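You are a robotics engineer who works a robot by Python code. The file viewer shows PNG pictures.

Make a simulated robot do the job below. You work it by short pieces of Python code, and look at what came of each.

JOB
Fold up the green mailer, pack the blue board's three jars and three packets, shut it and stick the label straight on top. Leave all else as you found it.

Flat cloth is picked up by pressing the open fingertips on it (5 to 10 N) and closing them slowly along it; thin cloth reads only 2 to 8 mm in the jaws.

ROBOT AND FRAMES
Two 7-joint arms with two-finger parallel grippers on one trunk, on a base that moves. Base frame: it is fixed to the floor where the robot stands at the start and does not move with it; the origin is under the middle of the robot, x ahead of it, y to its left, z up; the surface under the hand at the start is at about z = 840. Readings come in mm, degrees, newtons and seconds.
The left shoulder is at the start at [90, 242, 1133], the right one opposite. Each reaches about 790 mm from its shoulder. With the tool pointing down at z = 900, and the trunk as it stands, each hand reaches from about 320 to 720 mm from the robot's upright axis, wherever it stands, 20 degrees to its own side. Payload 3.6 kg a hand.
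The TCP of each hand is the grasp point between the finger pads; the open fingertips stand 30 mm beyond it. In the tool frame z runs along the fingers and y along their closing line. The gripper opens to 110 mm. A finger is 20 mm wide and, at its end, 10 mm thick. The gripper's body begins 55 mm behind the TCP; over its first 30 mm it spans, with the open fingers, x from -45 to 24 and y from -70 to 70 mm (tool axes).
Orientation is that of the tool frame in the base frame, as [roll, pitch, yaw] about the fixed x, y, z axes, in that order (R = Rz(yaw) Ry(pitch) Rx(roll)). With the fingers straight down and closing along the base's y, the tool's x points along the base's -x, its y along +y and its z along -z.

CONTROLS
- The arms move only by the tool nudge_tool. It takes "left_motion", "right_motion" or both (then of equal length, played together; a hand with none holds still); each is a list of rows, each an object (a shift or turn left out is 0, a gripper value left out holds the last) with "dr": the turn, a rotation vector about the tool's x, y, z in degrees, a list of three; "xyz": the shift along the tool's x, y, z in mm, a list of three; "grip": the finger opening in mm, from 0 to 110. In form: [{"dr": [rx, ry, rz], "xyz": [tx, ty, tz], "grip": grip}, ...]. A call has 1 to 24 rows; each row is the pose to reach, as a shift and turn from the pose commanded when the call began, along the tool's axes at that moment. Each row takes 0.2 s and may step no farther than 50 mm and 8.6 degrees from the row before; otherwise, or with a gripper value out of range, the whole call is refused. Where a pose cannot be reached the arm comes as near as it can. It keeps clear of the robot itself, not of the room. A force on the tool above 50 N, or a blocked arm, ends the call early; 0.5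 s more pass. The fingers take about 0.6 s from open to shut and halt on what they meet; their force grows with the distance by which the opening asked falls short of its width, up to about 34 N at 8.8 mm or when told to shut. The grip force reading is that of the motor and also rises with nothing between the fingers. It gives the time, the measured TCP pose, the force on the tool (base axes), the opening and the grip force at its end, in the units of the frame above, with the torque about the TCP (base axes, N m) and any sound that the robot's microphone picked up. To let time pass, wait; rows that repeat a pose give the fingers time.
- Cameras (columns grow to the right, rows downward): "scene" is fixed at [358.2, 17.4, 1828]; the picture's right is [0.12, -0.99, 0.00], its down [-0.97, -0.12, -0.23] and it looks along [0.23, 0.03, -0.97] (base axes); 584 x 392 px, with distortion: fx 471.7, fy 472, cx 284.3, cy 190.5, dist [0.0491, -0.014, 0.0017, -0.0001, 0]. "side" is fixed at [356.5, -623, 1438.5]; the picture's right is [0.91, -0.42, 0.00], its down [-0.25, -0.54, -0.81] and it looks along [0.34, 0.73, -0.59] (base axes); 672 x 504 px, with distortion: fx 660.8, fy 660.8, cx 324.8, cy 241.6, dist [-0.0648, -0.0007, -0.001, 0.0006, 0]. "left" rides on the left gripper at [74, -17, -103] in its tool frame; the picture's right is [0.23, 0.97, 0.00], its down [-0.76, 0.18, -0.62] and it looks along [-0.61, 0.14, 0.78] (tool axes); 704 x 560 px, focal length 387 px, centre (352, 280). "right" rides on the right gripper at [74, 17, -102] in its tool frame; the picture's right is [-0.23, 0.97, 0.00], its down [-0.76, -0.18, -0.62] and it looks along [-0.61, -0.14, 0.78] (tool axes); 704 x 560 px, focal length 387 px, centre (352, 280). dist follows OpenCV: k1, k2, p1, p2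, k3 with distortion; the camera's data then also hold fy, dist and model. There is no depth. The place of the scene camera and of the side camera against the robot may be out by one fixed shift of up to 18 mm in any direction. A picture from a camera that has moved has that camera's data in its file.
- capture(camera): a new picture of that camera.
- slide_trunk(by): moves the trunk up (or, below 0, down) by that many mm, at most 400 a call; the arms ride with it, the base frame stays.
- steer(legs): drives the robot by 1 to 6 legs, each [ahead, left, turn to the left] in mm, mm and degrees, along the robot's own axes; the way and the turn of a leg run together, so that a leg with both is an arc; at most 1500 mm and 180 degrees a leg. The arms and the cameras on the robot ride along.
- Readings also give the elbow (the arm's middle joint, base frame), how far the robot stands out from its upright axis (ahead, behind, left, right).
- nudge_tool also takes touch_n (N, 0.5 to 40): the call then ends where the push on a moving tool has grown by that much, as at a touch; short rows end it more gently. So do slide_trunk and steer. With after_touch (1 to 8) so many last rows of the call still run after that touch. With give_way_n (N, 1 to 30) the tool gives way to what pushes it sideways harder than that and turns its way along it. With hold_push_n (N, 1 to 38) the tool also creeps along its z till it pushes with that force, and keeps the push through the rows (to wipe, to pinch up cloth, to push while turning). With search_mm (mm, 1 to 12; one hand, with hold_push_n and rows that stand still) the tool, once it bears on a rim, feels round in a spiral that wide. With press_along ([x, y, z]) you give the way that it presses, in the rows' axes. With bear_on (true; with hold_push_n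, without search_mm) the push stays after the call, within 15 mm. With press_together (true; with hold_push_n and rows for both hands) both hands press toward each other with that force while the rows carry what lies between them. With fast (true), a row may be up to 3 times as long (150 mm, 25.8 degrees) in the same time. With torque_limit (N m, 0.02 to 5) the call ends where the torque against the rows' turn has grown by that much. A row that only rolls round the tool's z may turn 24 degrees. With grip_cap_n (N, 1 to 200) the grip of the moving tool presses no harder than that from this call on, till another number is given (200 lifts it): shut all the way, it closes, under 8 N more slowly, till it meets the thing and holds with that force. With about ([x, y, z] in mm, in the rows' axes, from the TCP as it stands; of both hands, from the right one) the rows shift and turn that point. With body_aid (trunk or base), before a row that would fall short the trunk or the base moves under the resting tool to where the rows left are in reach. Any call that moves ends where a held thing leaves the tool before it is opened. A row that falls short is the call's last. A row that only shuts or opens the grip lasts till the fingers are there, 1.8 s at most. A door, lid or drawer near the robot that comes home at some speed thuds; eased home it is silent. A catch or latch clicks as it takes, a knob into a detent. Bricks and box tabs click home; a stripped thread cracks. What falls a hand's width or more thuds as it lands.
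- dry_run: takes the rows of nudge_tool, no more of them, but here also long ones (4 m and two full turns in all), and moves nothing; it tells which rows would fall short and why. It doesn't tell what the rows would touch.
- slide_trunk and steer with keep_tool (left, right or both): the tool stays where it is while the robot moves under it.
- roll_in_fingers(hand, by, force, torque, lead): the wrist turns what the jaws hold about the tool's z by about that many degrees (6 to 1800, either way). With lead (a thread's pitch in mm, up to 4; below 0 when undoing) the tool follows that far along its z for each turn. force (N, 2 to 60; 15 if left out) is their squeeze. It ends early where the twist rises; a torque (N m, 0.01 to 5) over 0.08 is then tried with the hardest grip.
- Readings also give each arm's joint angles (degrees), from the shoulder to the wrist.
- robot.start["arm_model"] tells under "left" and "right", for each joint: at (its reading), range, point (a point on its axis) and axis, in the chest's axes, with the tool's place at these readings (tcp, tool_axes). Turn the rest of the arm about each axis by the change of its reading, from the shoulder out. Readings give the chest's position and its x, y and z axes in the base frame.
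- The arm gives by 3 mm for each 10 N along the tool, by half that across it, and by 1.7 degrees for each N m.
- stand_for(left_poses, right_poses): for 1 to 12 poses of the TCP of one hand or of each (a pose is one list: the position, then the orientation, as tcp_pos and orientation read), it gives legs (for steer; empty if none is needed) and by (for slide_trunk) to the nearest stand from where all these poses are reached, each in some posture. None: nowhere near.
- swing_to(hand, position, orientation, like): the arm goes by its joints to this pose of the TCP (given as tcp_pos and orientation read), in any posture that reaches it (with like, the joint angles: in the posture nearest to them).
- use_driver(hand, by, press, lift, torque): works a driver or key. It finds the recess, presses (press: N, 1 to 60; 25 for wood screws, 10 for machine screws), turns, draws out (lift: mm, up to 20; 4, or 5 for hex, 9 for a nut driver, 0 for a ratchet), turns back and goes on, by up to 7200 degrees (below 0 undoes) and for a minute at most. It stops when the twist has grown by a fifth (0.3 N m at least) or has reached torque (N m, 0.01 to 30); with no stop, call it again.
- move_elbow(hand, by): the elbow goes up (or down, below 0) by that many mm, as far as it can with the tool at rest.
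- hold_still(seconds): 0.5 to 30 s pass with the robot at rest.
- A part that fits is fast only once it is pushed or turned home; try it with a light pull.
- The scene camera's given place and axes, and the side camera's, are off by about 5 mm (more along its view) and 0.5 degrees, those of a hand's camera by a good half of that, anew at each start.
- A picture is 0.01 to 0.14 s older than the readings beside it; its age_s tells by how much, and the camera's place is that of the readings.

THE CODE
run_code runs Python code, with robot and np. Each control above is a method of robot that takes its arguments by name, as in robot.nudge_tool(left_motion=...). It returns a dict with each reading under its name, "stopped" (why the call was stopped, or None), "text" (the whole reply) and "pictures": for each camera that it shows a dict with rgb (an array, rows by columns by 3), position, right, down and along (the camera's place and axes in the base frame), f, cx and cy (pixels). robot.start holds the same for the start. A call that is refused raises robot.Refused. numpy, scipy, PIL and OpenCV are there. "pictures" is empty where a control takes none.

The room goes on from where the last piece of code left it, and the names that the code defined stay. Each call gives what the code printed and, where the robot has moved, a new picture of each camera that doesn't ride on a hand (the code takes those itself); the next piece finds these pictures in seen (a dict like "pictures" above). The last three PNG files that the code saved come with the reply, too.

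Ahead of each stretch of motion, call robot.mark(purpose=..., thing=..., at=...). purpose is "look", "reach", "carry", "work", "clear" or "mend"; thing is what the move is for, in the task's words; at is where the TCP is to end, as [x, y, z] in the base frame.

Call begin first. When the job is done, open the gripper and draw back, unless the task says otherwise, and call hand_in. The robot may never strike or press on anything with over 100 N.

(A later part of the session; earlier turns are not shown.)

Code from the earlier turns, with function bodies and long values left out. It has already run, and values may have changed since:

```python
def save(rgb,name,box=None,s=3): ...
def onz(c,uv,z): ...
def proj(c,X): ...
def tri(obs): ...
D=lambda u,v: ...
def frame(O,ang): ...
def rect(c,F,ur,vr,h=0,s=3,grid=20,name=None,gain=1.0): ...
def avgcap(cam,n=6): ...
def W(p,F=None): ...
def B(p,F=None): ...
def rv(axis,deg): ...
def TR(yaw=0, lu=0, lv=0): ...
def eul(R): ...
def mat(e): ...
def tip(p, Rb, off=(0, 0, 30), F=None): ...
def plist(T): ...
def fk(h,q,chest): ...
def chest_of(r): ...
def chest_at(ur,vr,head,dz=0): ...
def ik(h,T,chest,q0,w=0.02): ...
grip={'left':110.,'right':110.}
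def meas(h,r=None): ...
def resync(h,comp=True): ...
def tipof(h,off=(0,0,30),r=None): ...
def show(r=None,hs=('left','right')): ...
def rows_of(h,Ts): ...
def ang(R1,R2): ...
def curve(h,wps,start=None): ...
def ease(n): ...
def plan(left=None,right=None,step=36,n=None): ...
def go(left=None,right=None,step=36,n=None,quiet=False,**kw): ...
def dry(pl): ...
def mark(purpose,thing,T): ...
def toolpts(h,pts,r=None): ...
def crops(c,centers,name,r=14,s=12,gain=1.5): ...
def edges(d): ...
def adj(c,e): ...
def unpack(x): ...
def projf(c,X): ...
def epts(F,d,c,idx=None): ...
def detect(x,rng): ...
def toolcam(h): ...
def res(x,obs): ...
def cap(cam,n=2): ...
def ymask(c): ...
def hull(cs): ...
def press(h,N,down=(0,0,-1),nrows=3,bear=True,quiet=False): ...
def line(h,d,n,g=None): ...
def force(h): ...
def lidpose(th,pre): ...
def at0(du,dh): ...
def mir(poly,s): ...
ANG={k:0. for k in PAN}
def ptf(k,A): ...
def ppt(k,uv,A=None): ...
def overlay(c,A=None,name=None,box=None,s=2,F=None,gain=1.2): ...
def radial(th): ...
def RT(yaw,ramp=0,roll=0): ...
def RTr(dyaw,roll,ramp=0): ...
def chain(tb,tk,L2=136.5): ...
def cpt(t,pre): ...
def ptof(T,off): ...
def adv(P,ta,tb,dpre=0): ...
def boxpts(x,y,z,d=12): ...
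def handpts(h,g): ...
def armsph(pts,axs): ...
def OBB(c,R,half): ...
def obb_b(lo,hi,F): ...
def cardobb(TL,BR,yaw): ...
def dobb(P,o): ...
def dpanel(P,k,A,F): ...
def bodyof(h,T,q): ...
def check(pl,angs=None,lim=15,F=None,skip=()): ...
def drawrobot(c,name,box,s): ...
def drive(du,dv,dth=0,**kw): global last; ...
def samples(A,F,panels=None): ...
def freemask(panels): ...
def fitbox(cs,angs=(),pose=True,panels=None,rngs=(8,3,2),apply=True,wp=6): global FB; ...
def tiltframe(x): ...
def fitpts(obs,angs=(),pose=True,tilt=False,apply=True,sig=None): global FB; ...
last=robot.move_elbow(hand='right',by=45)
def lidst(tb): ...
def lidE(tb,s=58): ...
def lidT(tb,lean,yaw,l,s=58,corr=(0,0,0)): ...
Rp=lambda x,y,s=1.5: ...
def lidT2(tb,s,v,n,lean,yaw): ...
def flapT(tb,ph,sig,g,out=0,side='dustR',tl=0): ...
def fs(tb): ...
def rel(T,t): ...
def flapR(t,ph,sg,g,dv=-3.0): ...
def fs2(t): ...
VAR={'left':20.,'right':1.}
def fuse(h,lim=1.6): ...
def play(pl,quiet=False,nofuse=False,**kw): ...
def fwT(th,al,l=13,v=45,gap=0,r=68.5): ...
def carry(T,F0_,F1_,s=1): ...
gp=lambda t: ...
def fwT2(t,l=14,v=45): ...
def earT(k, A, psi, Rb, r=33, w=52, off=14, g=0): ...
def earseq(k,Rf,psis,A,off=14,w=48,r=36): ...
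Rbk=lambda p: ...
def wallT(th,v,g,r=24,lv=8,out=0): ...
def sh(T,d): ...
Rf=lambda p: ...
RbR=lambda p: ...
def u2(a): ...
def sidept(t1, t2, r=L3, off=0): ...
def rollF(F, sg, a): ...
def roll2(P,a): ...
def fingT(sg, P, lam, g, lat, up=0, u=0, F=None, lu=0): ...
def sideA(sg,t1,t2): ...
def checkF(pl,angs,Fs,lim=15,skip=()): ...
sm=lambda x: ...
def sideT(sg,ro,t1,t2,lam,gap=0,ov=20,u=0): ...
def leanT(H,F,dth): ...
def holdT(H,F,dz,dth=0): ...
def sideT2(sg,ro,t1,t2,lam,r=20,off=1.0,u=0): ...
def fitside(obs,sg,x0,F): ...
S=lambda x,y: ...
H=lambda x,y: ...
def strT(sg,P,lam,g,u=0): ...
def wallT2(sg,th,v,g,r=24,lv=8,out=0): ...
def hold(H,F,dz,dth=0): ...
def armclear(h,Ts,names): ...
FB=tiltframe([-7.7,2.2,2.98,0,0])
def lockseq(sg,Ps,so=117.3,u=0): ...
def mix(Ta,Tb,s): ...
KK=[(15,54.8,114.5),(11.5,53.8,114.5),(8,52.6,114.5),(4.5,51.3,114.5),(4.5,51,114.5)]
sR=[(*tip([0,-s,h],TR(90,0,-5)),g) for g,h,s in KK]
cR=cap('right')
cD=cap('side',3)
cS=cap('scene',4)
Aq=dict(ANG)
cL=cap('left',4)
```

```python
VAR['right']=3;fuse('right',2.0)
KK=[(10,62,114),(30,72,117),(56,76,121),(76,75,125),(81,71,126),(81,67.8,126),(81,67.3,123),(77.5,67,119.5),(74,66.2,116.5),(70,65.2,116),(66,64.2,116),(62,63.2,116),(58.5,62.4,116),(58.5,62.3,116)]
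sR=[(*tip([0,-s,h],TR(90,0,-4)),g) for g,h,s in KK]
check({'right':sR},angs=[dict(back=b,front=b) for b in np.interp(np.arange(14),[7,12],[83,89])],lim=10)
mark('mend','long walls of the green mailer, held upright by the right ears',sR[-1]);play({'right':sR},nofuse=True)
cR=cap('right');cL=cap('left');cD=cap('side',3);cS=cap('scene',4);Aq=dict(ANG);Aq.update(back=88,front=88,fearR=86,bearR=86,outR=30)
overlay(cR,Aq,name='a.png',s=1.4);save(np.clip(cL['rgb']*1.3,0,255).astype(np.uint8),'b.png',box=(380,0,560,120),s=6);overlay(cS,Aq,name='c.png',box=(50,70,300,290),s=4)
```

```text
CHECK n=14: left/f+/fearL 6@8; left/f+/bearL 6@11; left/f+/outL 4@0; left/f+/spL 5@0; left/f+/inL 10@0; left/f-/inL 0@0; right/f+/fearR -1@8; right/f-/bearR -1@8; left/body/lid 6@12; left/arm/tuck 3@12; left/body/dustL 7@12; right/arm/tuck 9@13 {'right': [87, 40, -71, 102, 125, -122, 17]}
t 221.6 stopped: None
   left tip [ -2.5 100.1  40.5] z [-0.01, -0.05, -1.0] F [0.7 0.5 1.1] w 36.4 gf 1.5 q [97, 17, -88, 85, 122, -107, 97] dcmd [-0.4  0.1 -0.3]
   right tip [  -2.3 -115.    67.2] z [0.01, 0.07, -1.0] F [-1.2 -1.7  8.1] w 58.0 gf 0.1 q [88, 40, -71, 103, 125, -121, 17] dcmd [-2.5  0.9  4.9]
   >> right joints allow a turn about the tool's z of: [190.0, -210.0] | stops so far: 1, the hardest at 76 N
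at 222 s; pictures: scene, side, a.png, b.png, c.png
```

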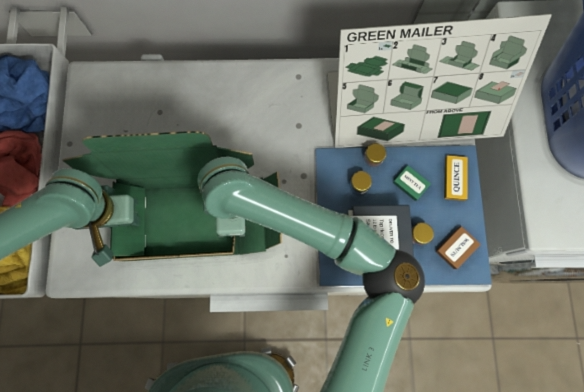

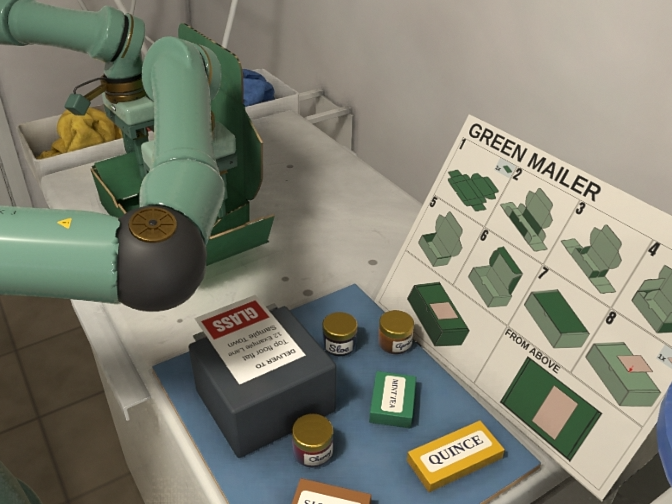

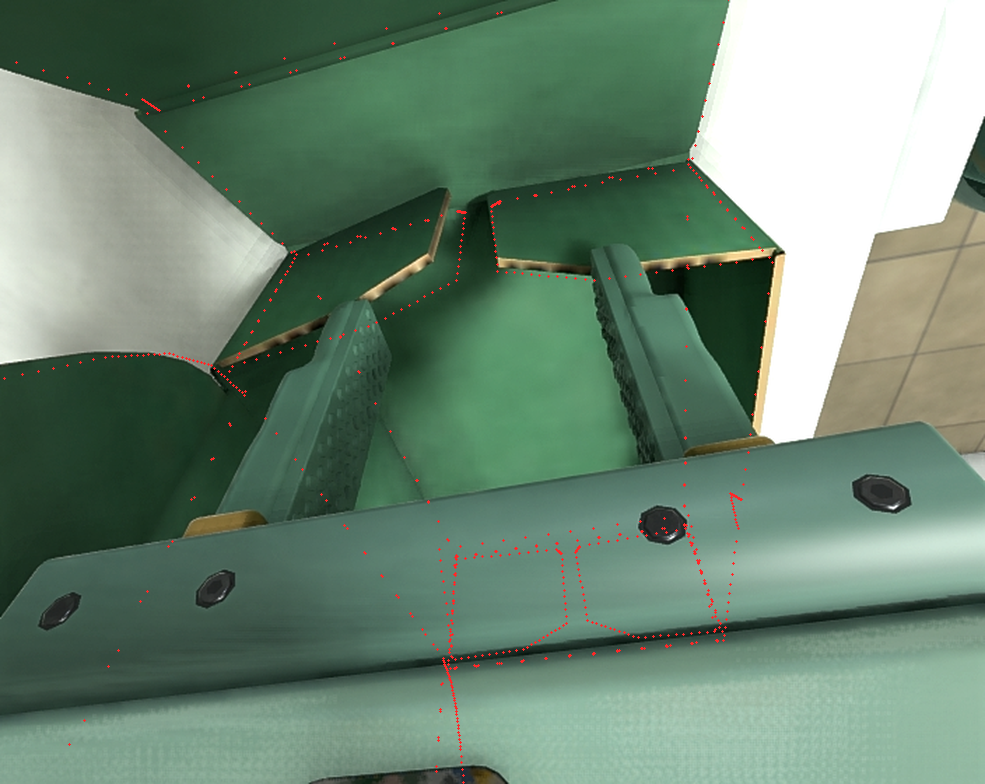

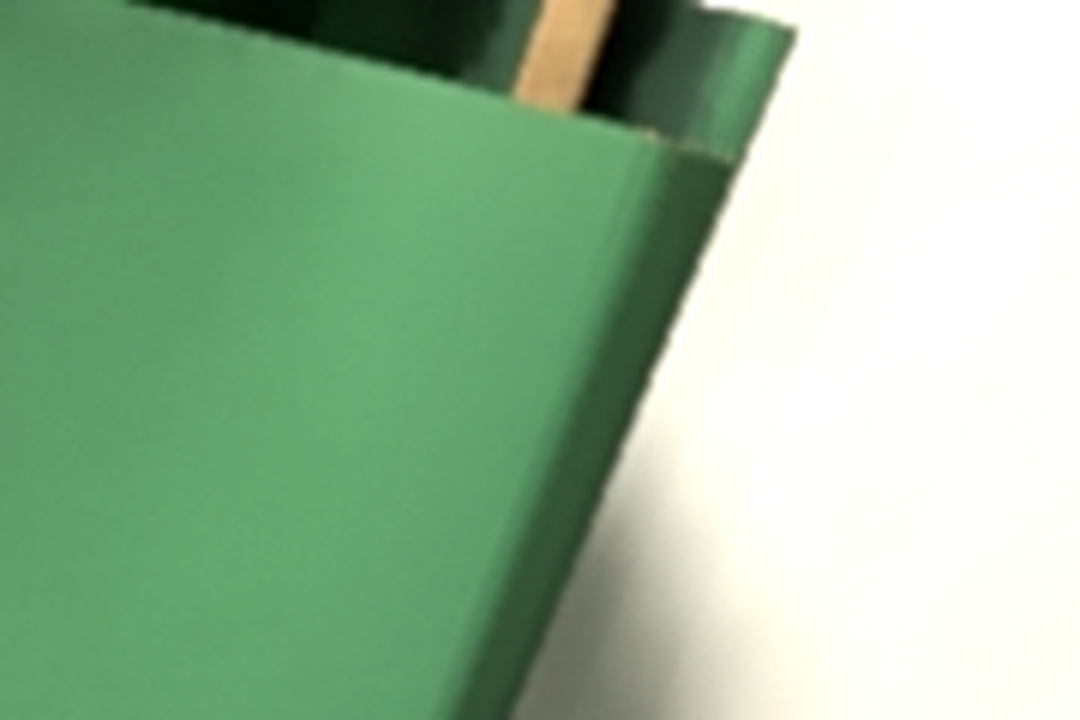

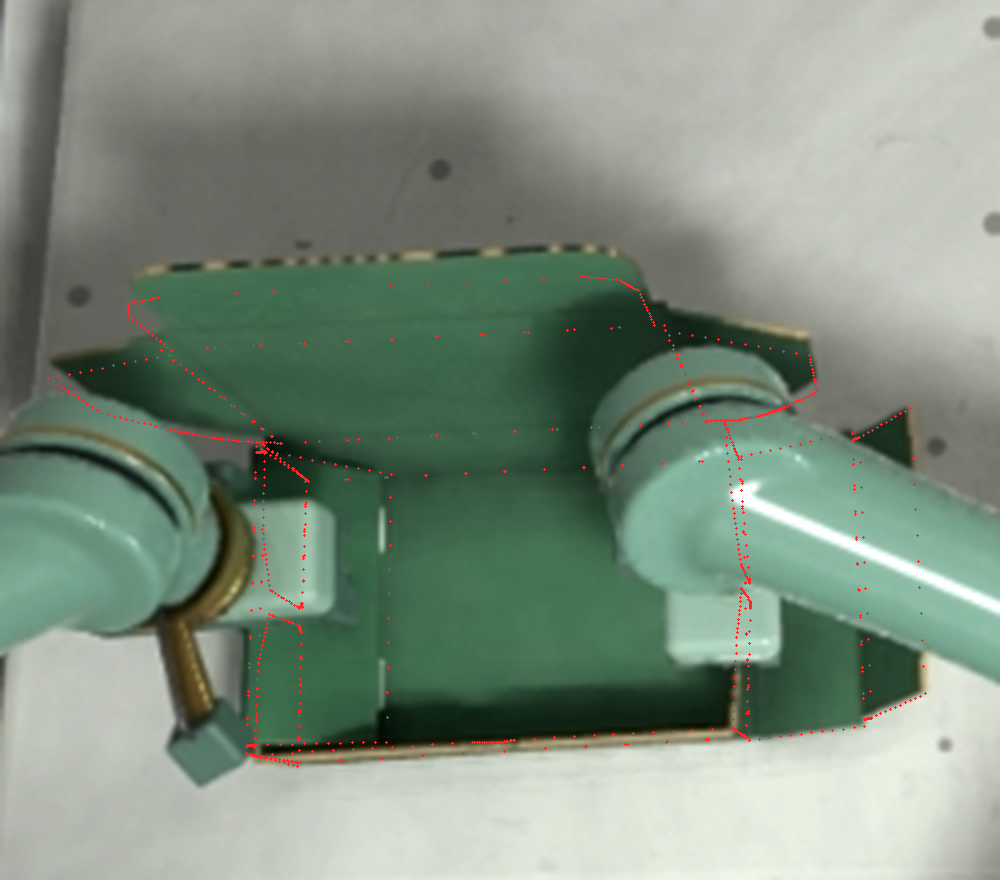

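```python
ANG.update(back=86,front=87.5,fearR=84,bearR=78)
sL=lockseq(1,[(80.5,41,2.5),(83.5,38.5,2),(87.5,35.5,1.5),(91.5,33.5,1),(95.5,32,0.5),(95.5,32,0.5)],so=115,u=-3)
mark('work','left inner wall of the green mailer',sL[-1]);play({'left':sL},nofuse=True)
cR=cap('right');cL=cap('left');cD=cap('side',3);cS=cap('scene',4);ANG.update(sideA(1,90,160))
overlay(cL,name='a.png',s=1.4);save(np.clip(cL['rgb']*1.3,0,255).astype(np.uint8),'b.png',box=(380,0,560,120),s=6);overlay(cS,name='c.png',box=(50,70,300,290),s=4)
```

```text
t 223.2 stopped: None
   left tip [ -3.9 105.6  33. ] z [0.0, -0.01, -1.0] F [-0.3 -2.   1.6] w 19.6 gf 1.4 q [97, 17, -89, 85, 121, -108, 98] dcmd [-0.9  0.4  1.1]
   right tip [  -2.1 -115.3   67.2] z [0.01, 0.07, -1.0] F [-0.3  0.1  8.1] w 58.0 gf 0.2 q [88, 40, -71, 102, 125, -121, 17] dcmd [-2.3  0.7  4.9]
   >> left joints allow a turn about the tool's z of: [290.0, -110.0] | stops so far: 1, the hardest at 76 N
at 223 s; pictures: scene, side, a.png, b.png, c.png
```

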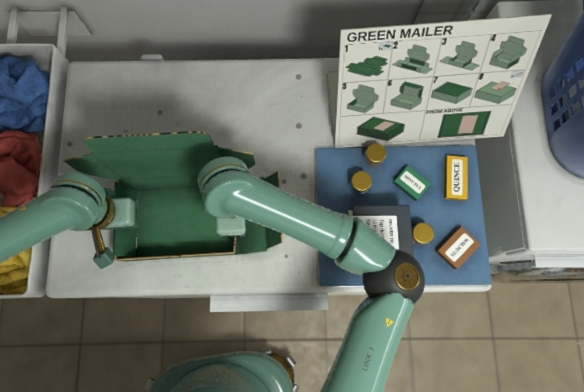

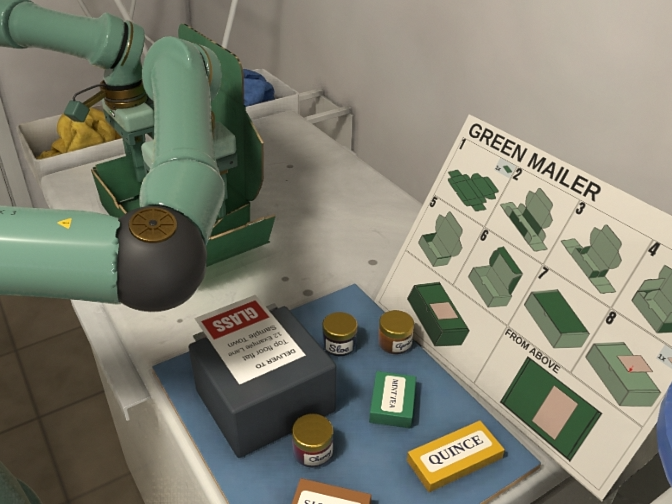

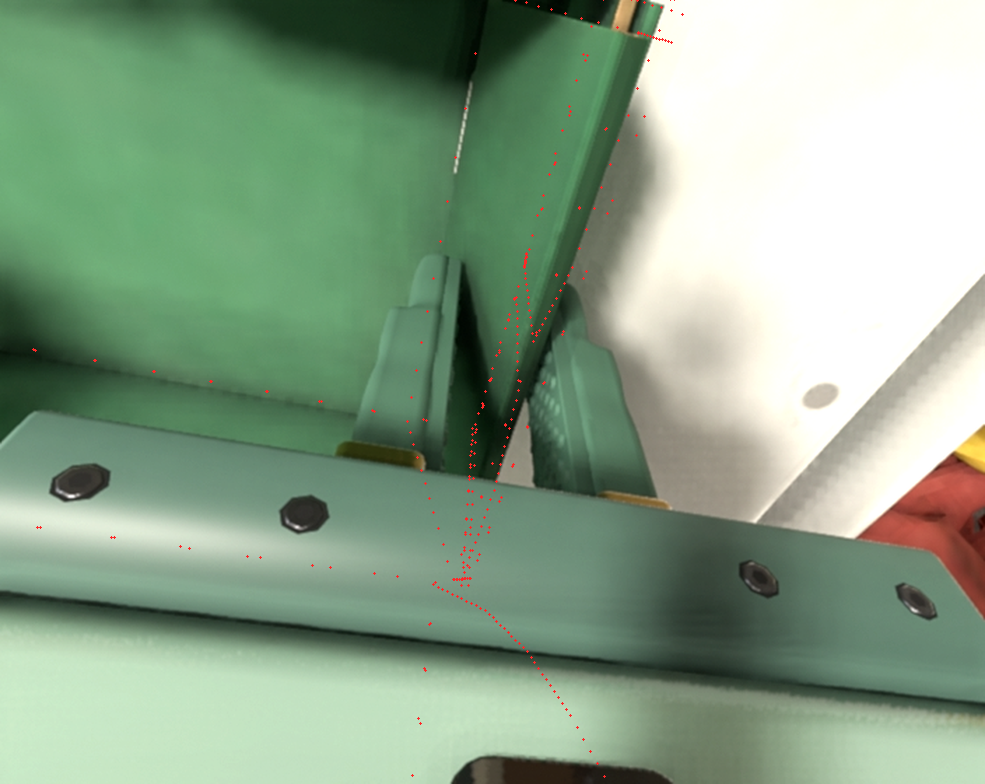

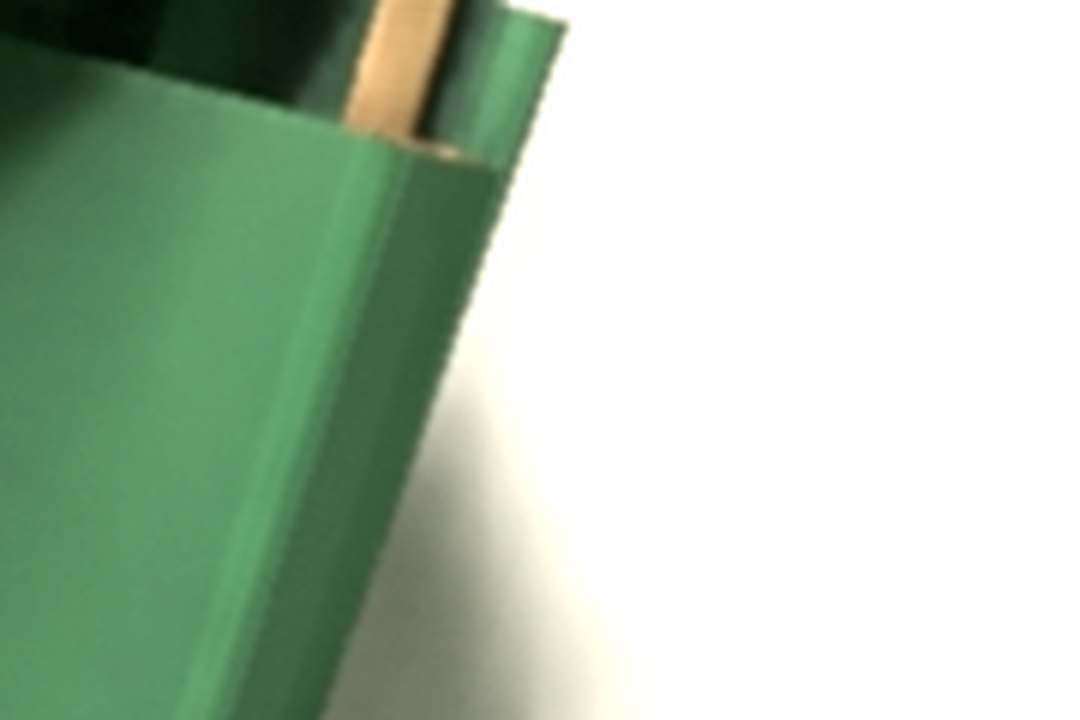

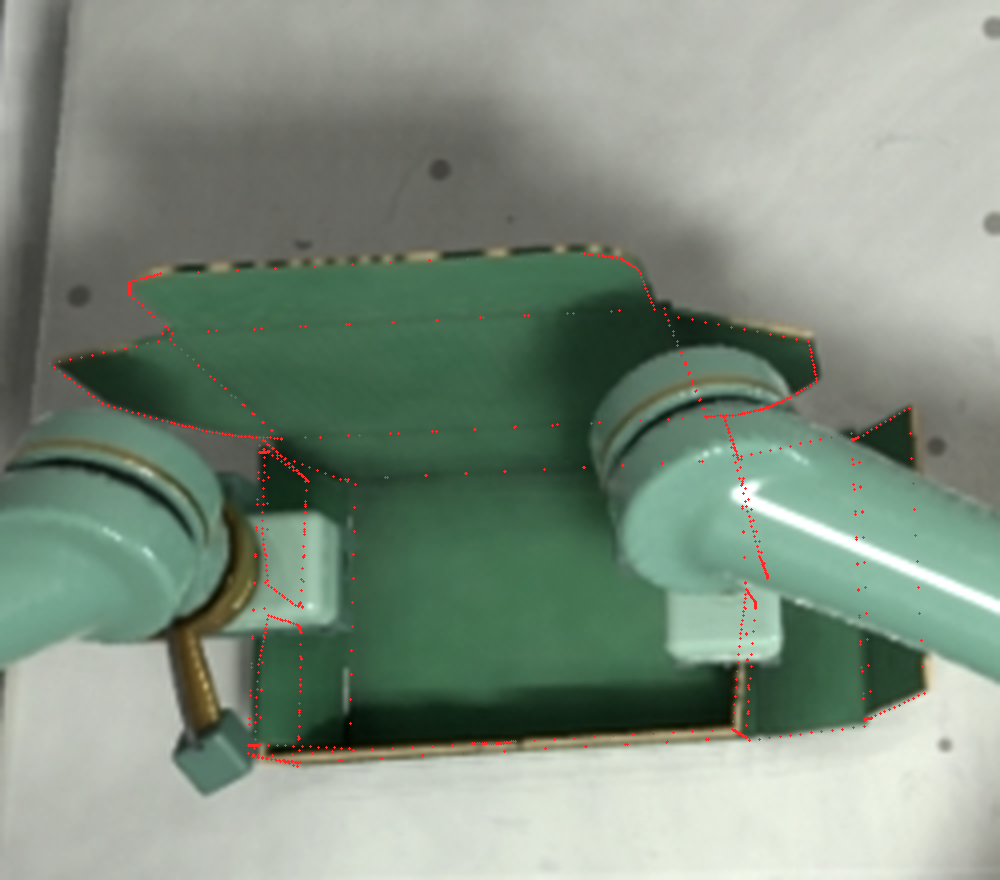

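```python
sL=lockseq(1,[(99,31,0),(102.5,30,0),(106,29,0)],so=115,u=-3)
T=(*tip([-3,111.2,28.5],TR(0,0,0)),0)
sL+=[(T[0],T[1],4),T,T,T]
mark('work','left inner wall of the green mailer, tabs into their slots',sL[-1]);play({'left':sL},nofuse=True)
cR=cap('right');cL=cap('left');cD=cap('side',3);cS=cap('scene',4);ANG.update(sideA(1,90,180))
save(cL['rgb'],'a.png',s=1.4);save(np.clip(cD['rgb']*1.6,0,255).astype(np.uint8),'b.png',box=(70,130,190,240),s=8);overlay(cS,name='c.png',box=(50,70,300,290),s=4)
```

```text
t 225.3 stopped: None
   left tip [ -4.1 110.8  29.3] z [-0.01, -0.0, -1.0] F [-0.7 -1.6  1.8] w 8.2 gf 31.2 q [97, 17, -90, 85, 121, -108, 97] dcmd [-0.8 -0.4  0.8]
   right tip [  -2.4 -114.7   67.1] z [0.01, 0.07, -1.0] F [-0.3  0.4  7.7] w 58.1 gf 0.1 q [88, 40, -71, 102, 125, -121, 17] dcmd [-2.6  1.2  4.8]
   >> left joints allow a turn about the tool's z of: [290.0, -110.0] | stops so far: 1, the hardest at 76 N
at 225 s; pictures: scene, side, a.png, b.png, c.png
```

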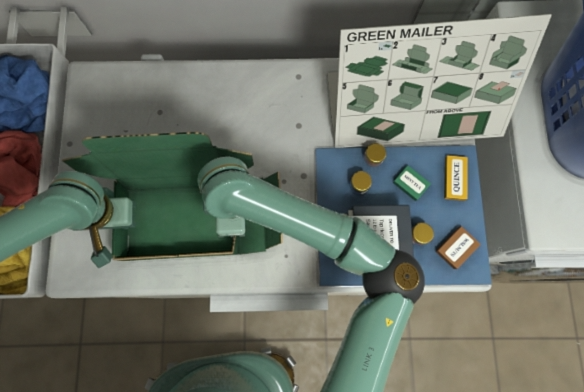

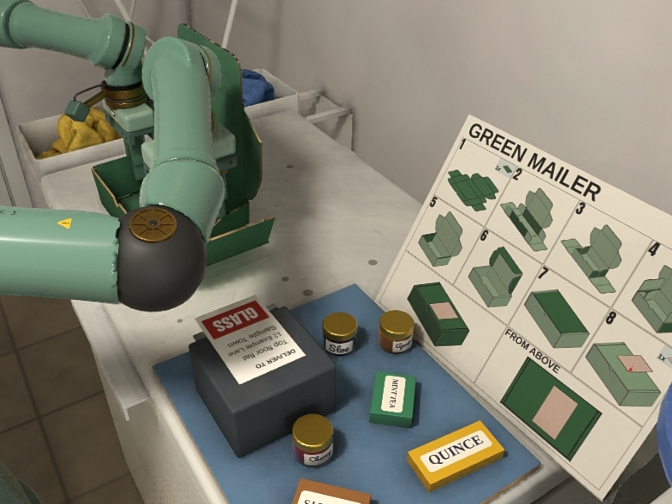

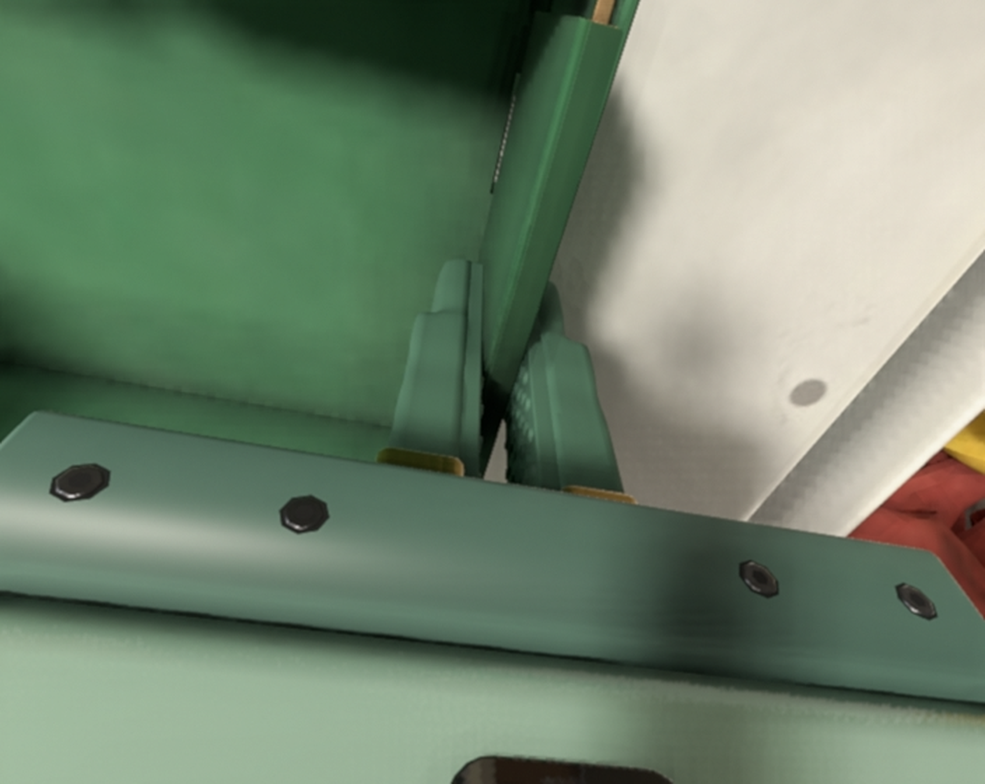

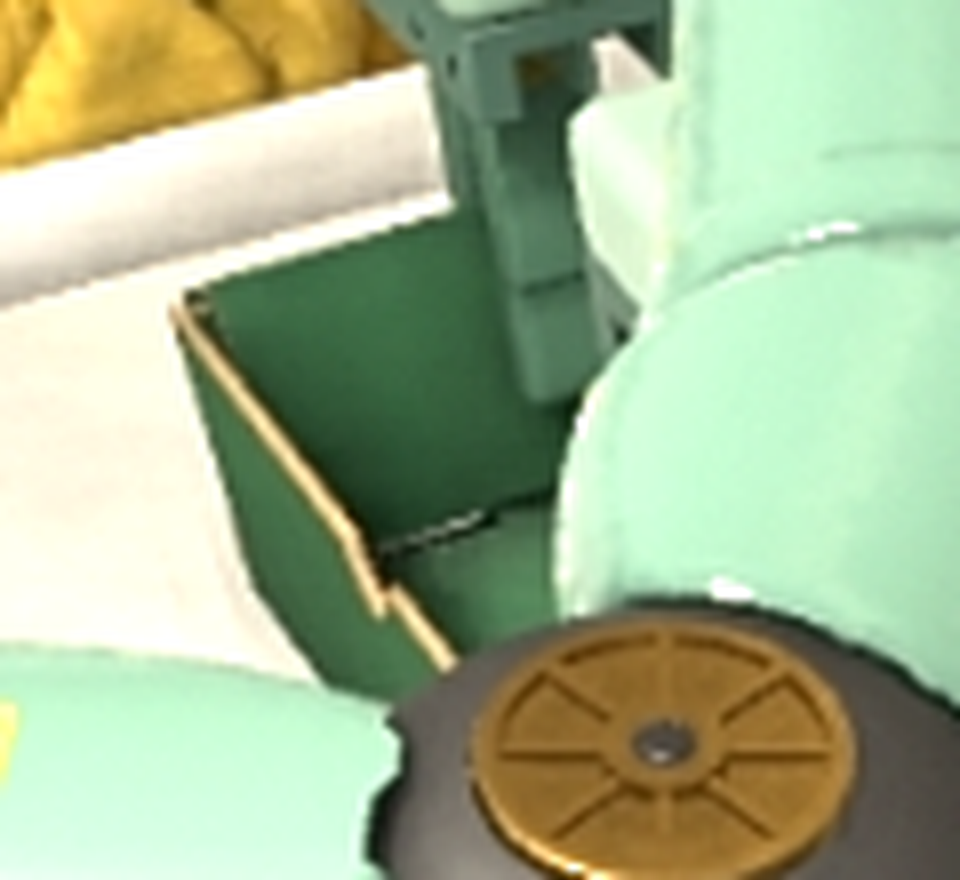

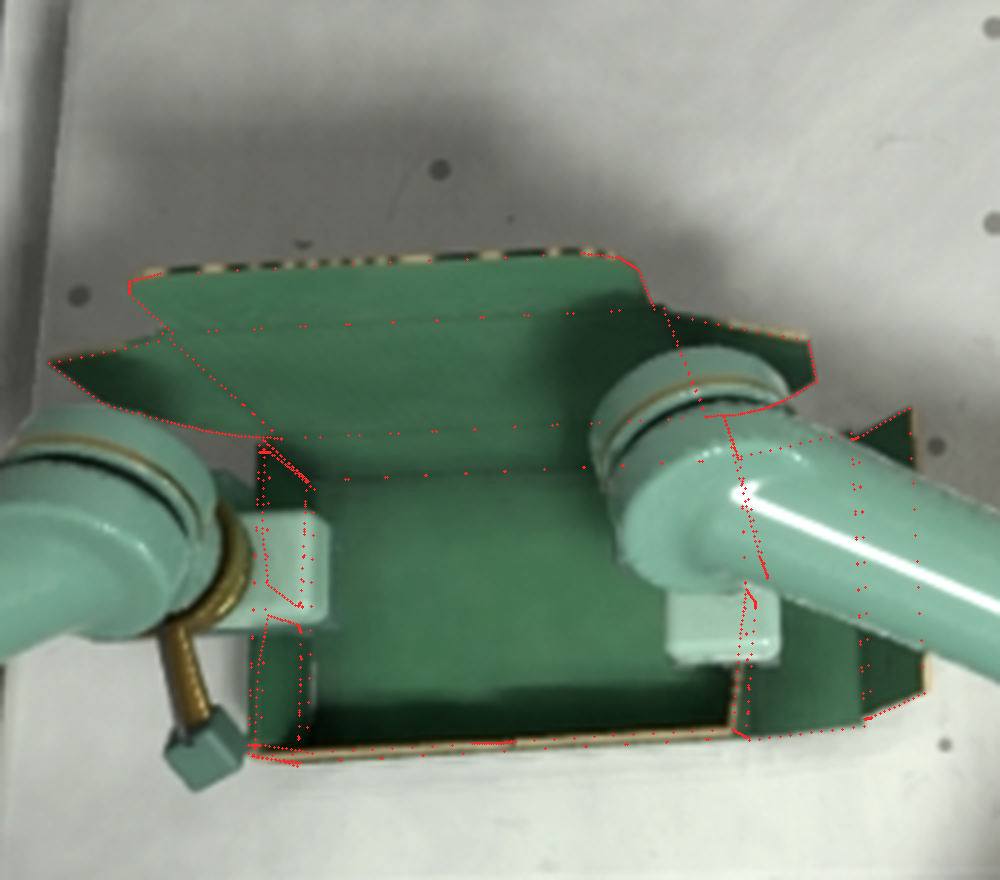

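```python
print(last['text']);print([k for k in last])
cL=cap('left',4);save(np.clip(cL['rgb']*1.7,0,255).astype(np.uint8),'a.png',box=(320,0,480,170),s=6)
overlay(cL,name='b.png',box=(320,0,480,170),s=6,gain=1.7)
save(np.clip(cap('side',6)['rgb']*2.6,0,255).astype(np.uint8),'c.png',box=(105,180,150,212),s=22)
```

```text
time: 225.3
left_tcp_pos: [477.9, 353.5, 911.1]
left_orientation: [-179.9, -0.6, -170.4]
left_contact_force: [-0.4, -1.7, 1.8]
left_mean force: [0.26, -2.22, 2.68]
left_torque: [0.12, 0.0, -0.01]
left_width: 8.2
left_gripper_force: 31.2
left_joint angles: [96.9, 17.3, -89.5, 84.9, 121.0, -108.1, 96.8]
left_elbow: [282.2, 567.6, 1109.7]
right_tcp_pos: [517.7, 129.3, 948.8]
right_orientation: [-179.6, 4.2, -80.3]
right_contact_force: [-0.4, 0.3, 7.7]
right_mean force: [-0.1, 0.72, 7.69]
right_torque: [-0.02, 0.0, 0.02]
right_width: 58.1
right_gripper_force: 0.1
right_joint angles: [87.7, 39.9, -71.1, 102.5, 124.8, -121.2, 17.2]
right_elbow: [418.3, -146.8, 1080.0]
left joints allow a turn about the tool's z of: [290.0, -110.0]
trunk travel left (down, up): [-250.0, 513.0]
robot x, y, heading: [-20.1, 166.9, 14.9]
stands out: [587.0, 327.0, 368.0, 493.0]
chest position: [47.3, 185.5, 1136.1]
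chest axes: [[0.9472, 0.254, -0.1959], [-0.259, 0.9659, 0.0001], [0.1893, 0.0506, 0.9806]]
stops so far: 1, the hardest at 76 N
['stopped', 'text', 'time', 'left_tcp_pos', 'left_orientation', 'left_contact_force', 'left_mean force', 'left_torque', 'left_width', 'left_gripper_force', 'left_joint angles', 'left_elbow', 'right_tcp_pos', 'right_orientation', 'right_contact_force', 'right_mean force', 'right_torque', 'right_width', 'right_gripper_force', 'right_joint angles', 'right_elbow', "left joints allow a turn about the tool's z of", 'trunk travel left (down, up)', 'robot x, y, heading', 'stands out', 'chest position', 'chest axes', 'stops so far', 'pictures']
at 225 s; pictures: a.png, b.png, c.png
```

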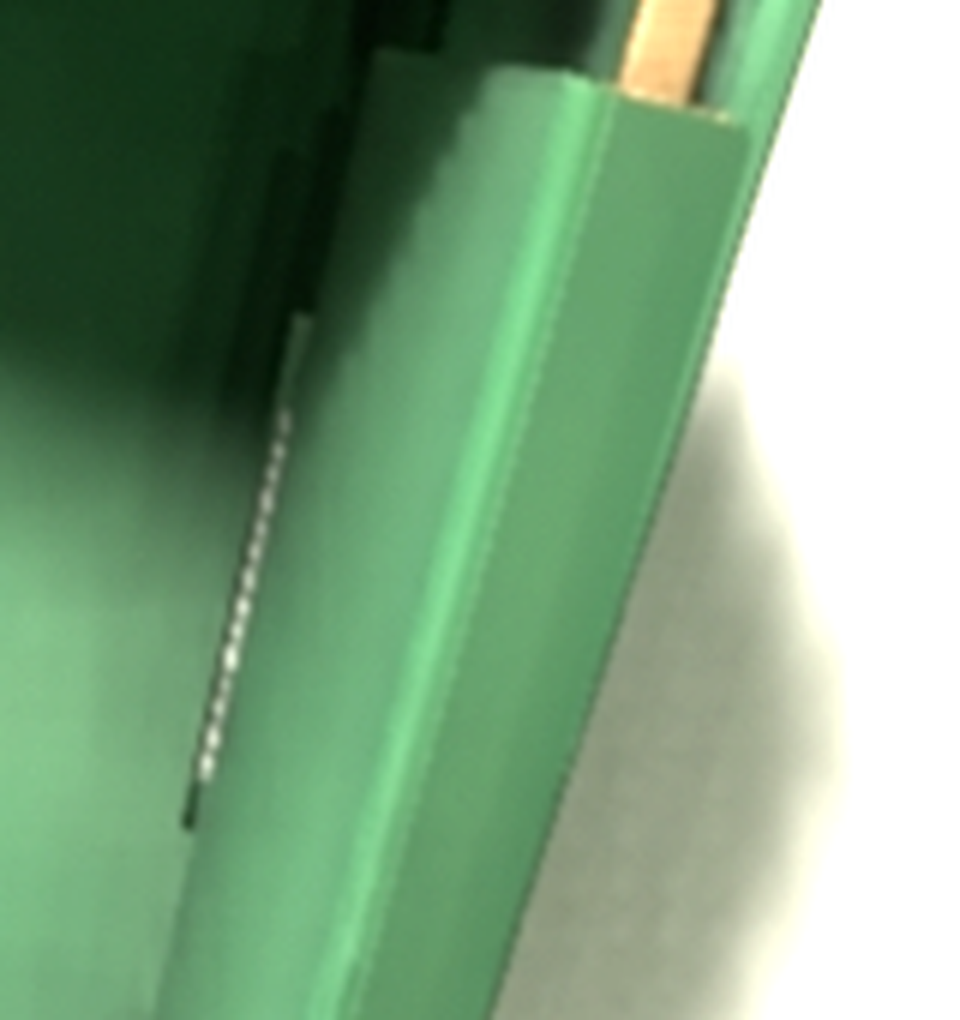

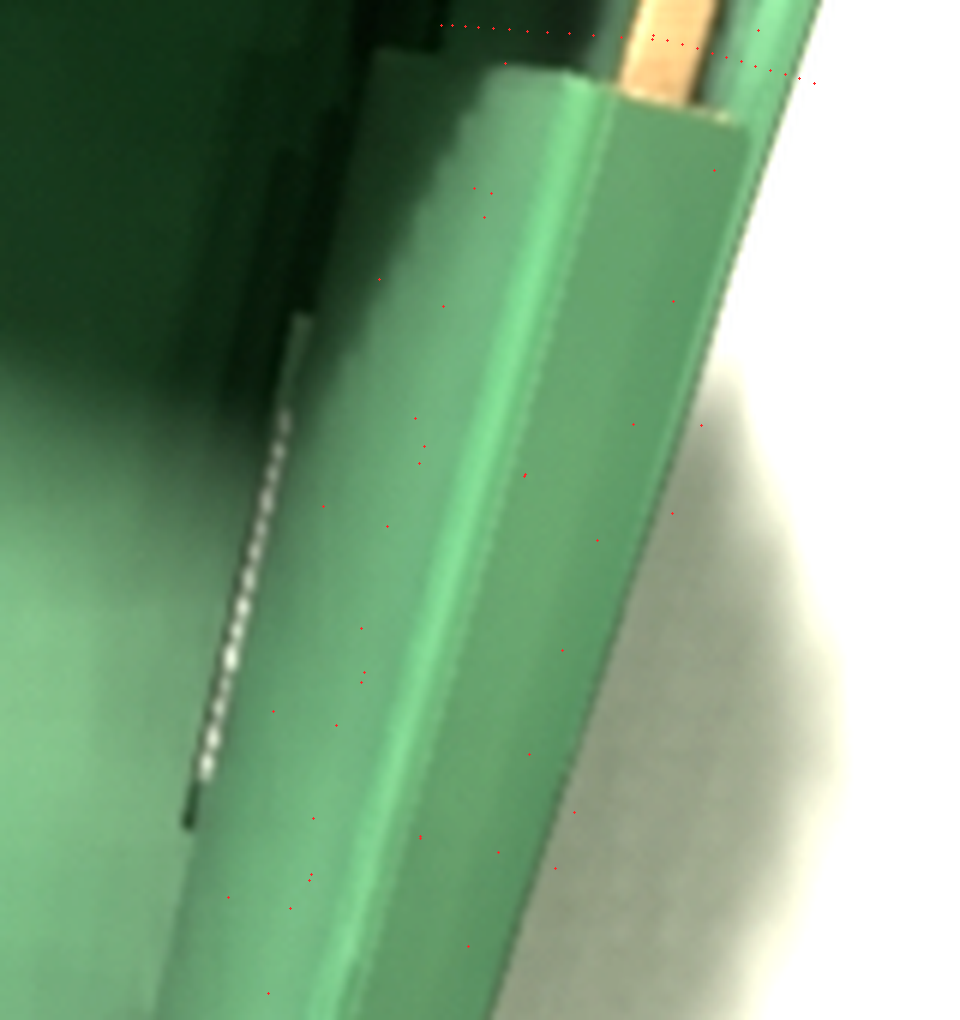

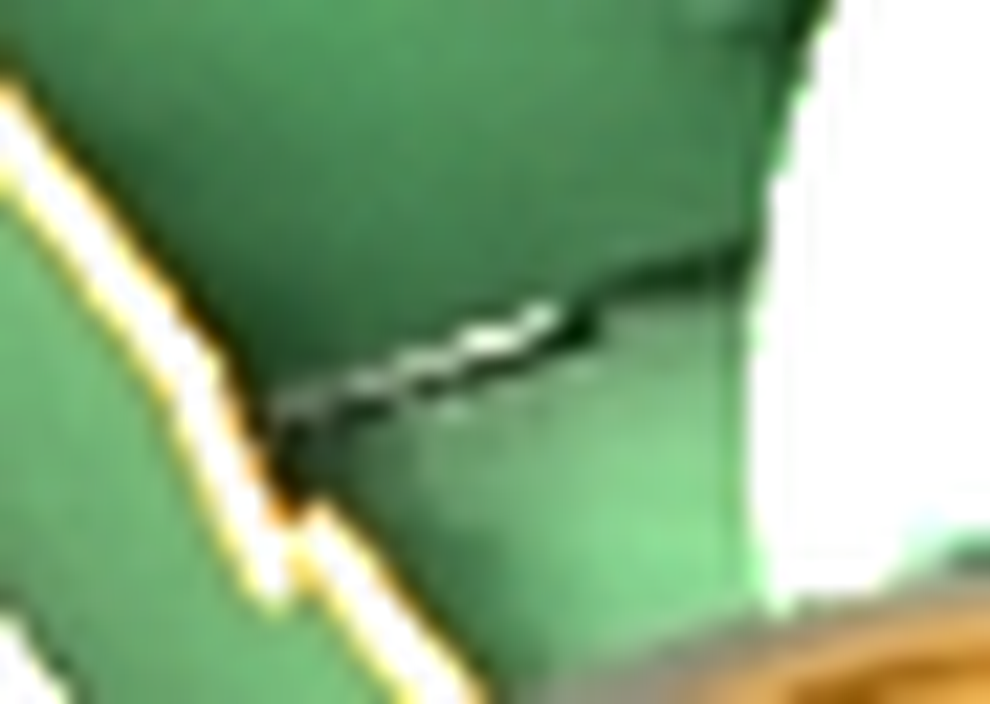

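```python
from scipy.spatial import cKDTree
ANG.update(outL=90,spL=65,inL=115)
def leanR(az,lam,yaw):
    # hand leans by lam toward azimuth az (0:+u, 90:+v), starting from the upright pose of that yaw
    a=np.radians(az);return rv([-np.sin(a),np.cos(a),0],lam)@TR(yaw,0,0)
def faceT(P,Rb,back=9,g=0):
    # lowest side face of the shut fingers touches P, 'back' mm from the tips
    dn=Rb.T@np.array([0,0,-1.]);d=dn[:2]/np.linalg.norm(dn[:2]);k=min(10/max(abs(d[0]),1e-6),11/max(abs(d[1]),1e-6))
    return (*tip(P,Rb,off=(d[0]*k,d[1]*k,30-back)),g)
def otherpts(h):
    Bd=bodyof(h,(*meas(h),grip[h] if grip[h]>last[h+'_width'] else last[h+'_width']),last[h+'_joint angles'])[0]
    return np.vstack([v[0] for v in Bd.values()]),np.concatenate([v[1] for v in Bd.values()])
Pl,rl=otherpts('left');tr=cKDTree(Pl[rl==0]);Ps,rs=Pl[rl>0],rl[rl>0]
def clr(h,T,skip=('spL','inL','outL','fearL')):
    hp=handpts(h,T[2]);Pp=np.vstack([v@T[1].T+T[0] for v in hp.values()])
    d1=min(tr.query(Pp)[0].min(),(np.linalg.norm(Pp[::3,None]-Ps[None],axis=2)-rs).min())
    d2=min(dpanel(Pp[::2],k,ANG,FB).min() for k in ('front','lid','dustL','dustR','back','base') if k not in skip)
    return d1,d2
res=[]
for u in(-58,-48):
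  for az in(-90,-105,-120,-135):
    for lam in(45,55,65):
      for yaw in range(-180,180,30):
        T=faceT([u,109,74],leanR(az,lam,yaw));d=clr('right',T);res.append((min(d[0],d[1]+12),u,az,lam,yaw,round(d[0]),round(d[1])))
res.sort(reverse=True)
for r in res[:25]: print(r[1:])
```

```text
(-58, -120, 65, -120, 15, 8)
(-58, -120, 65, -90, 14, 9)
(-48, -120, 65, -120, 12, 9)
(-58, -135, 65, -120, 10, 9)
(-58, -135, 65, -150, 9, 12)
(-48, -120, 65, -90, 9, 6)
(-58, -105, 65, -90, 7, 0)
(-58, -105, 65, -120, 6, 6)
(-58, -105, 65, 90, 6, -1)
(-58, -105, 65, -60, 5, 2)
(-58, -120, 55, -90, 5, 12)
(-48, -105, 65, -90, 5, 1)
(-58, -120, 65, 150, 5, 8)
(-58, -90, 65, -90, 5, 3)
(-58, -135, 65, -90, 5, 9)
(-48, -105, 65, 90, 5, 0)
(-58, -135, 65, -180, 5, 10)
(-48, -135, 65, -150, 5, 8)
(-48, -90, 65, -150, 5, 8)
(-58, -120, 65, 90, 5, 5)
(-48, -135, 65, 90, 4, 10)
(-58, -90, 65, -120, 4, 2)
(-58, -135, 65, 90, 4, 9)
(-48, -90, 65, -180, 4, 4)
(-58, -120, 55, -120, 4, 9)
at 225 s; pictures: none, as the robot has not moved
```

```python
def palmT(sg,lam,along,g,s=111.2,uc=-4,dz=0):
    # fingers astride the double wall, crossing its top at u=uc, 'along' mm deep, hand leaning toward the robot by lam
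    Rb=TR(0,-lam,0);return (*tip([uc,sg*s,72+dz],Rb,off=(0,0,30-along)),g)
KK=[(0.5,43,11.5,110),(4,44,11.5,110),(10,47,11.5,110),(17,51,11.5,110),(23,55,11.5,110),(28,58.5,11.5,110),(30,60,11.5,110)]
sL=[palmT(1,l,a,g,s) for l,a,g,s in KK]
Te=palmT(1,30,60,8,dz=-10)
print([np.round(B(T[0]+T[1][:,2]*30)).tolist() for T in sL+[Te]],[np.round(B(T[0]+T[1]@[24,0,-55])).tolist() for T in (sL[-1],Te)])
check({'left':sL+[Te]},lim=15);dry({'left':sL+[Te]})
```

```text
[[-4.0, 110.0, 29.0], [-1.0, 110.0, 28.0], [4.0, 110.0, 26.0], [11.0, 110.0, 23.0], [17.0, 110.0, 21.0], [23.0, 110.0, 20.0], [26.0, 110.0, 20.0], [26.0, 111.0, 10.0]] [[-37.0, 110.0, 82.0], [-37.0, 111.0, 72.0]]
CHECK n=8: left/f+/fearL 3@7; left/f+/bearL 3@7; left/f+/outL 2@7; left/f+/spL 2@7; left/f+/inL 7@7; left/f-/fearL 7@7; left/f-/bearL 7@7; left/f-/outL 8@7; left/f-/spL 3@7; left/f-/inL 3@7; left/f+/base 4@7; left/f-/base 3@7; left/body/outL 2@7; left/body/spL -1@7; left/body/inL -1@7; left/body/fearL 5@7; left/f+/table 5@7; left/f-/table 5@7 {'left': [90, 23, -92, 105, 78, -97, 109]}
DRY: every row is in reach
at 225 s; pictures: scene, side
```

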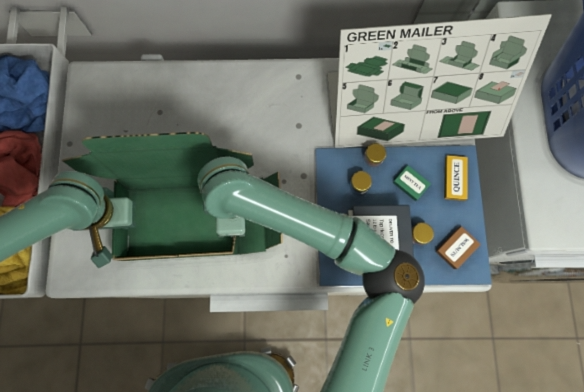

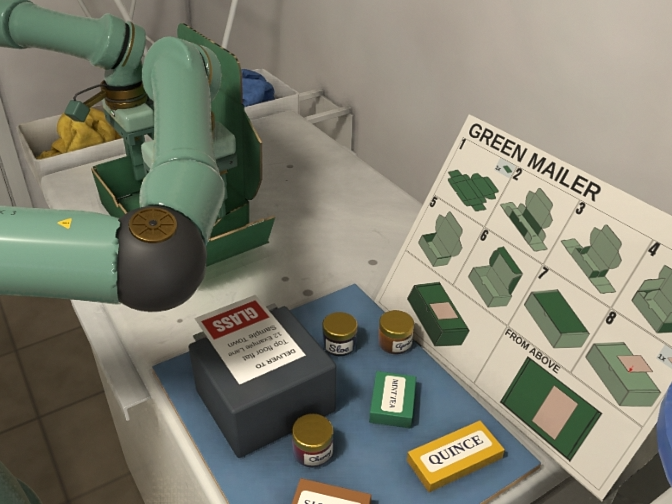

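```python
KK=[(0.5,43,11.6,110),(4,43.5,11.6,110),(10,45,11.6,110),(17,48,11.6,110),(24,52,11.6,110),(30,55.5,11.6,110),(34.5,58,11.6,110),(36,59,11.6,110.3)]
sL=[palmT(1,l,a,g,s,uc=-5) for l,a,g,s in KK]
print(np.round(B(sL[-1][0]+sL[-1][1]@[24,0,-55]),1));check({'left':sL+[palmT(1,36,59,8,uc=-5,dz=-10)]},lim=8)
mark('work','left side wall of the green mailer, its top pressed down',sL[-1]);play({'left':sL},nofuse=True)
T=palmT(1,36,59,0,111.2,uc=-5);play({'left':[T,T,T]},nofuse=True,grip_cap_n=12)
cL=cap('left');cD=cap('side',3);overlay(cL,name='a.png',s=1.4);overlay(cD,name='b.png',box=(0,60,260,300),s=4)
```

```text
[-39.7 110.3  78.9]
CHECK n=9: left/f+/fearL 3@8; left/f+/bearL 3@8; left/f+/outL 2@8; left/f+/spL 2@8; left/f+/inL 7@8; left/f-/spL 3@8; left/f-/inL 3@8; left/body/spL -1@8; left/body/inL -1@8; left/f+/base 7@8; left/f-/base 7@8; left/f-/fearL 7@8; left/f-/bearL 7@8; left/body/fearL 2@8; left/body/outL 1@8 {'left': [89, 24, -93, 108, 71, -97, 113]}
t 227.3 stopped: None
   left tip [ 28.6 109.1  26.2] z [0.58, -0.02, -0.81] F [-2.8  2.6  6.7] w 13.3 gf 6.9 q [92, 25, -93, 109, 73, -96, 113] dcmd [-0.9 -0.7  2.1]
   right tip [  -2.5 -114.6   66.8] z [0.01, 0.07, -1.0] F [ 1.5 -0.3  7.8] w 58.1 gf 0.1 q [88, 40, -71, 102, 125, -121, 17] dcmd [-2.7  1.4  4.5]
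   >> left joints allow a turn about the tool's z of: [300.0, -60.0] | stops so far: 1, the hardest at 76 N
t 228.3 stopped: None
   left tip [ 27.  111.   26.6] z [0.58, -0.01, -0.82] F [-1.   0.5  8.3] w 10.8 gf 10.5 q [91, 25, -93, 109, 73, -96, 112] dcmd [-2.5  0.3  2.5]
   right tip [  -2.5 -114.6   66.8] z [0.01, 0.07, -1.0] F [0.9 0.7 6.7] w 57.9 gf 0.0 q [88, 40, -71, 102, 125, -121, 17] dcmd [-2.7  1.4  4.5]
   >> left joints allow a turn about the tool's z of: [300.0, -60.0] | stops so far: 1, the hardest at 76 N
at 229 s; pictures: scene, side, a.png, b.png
```

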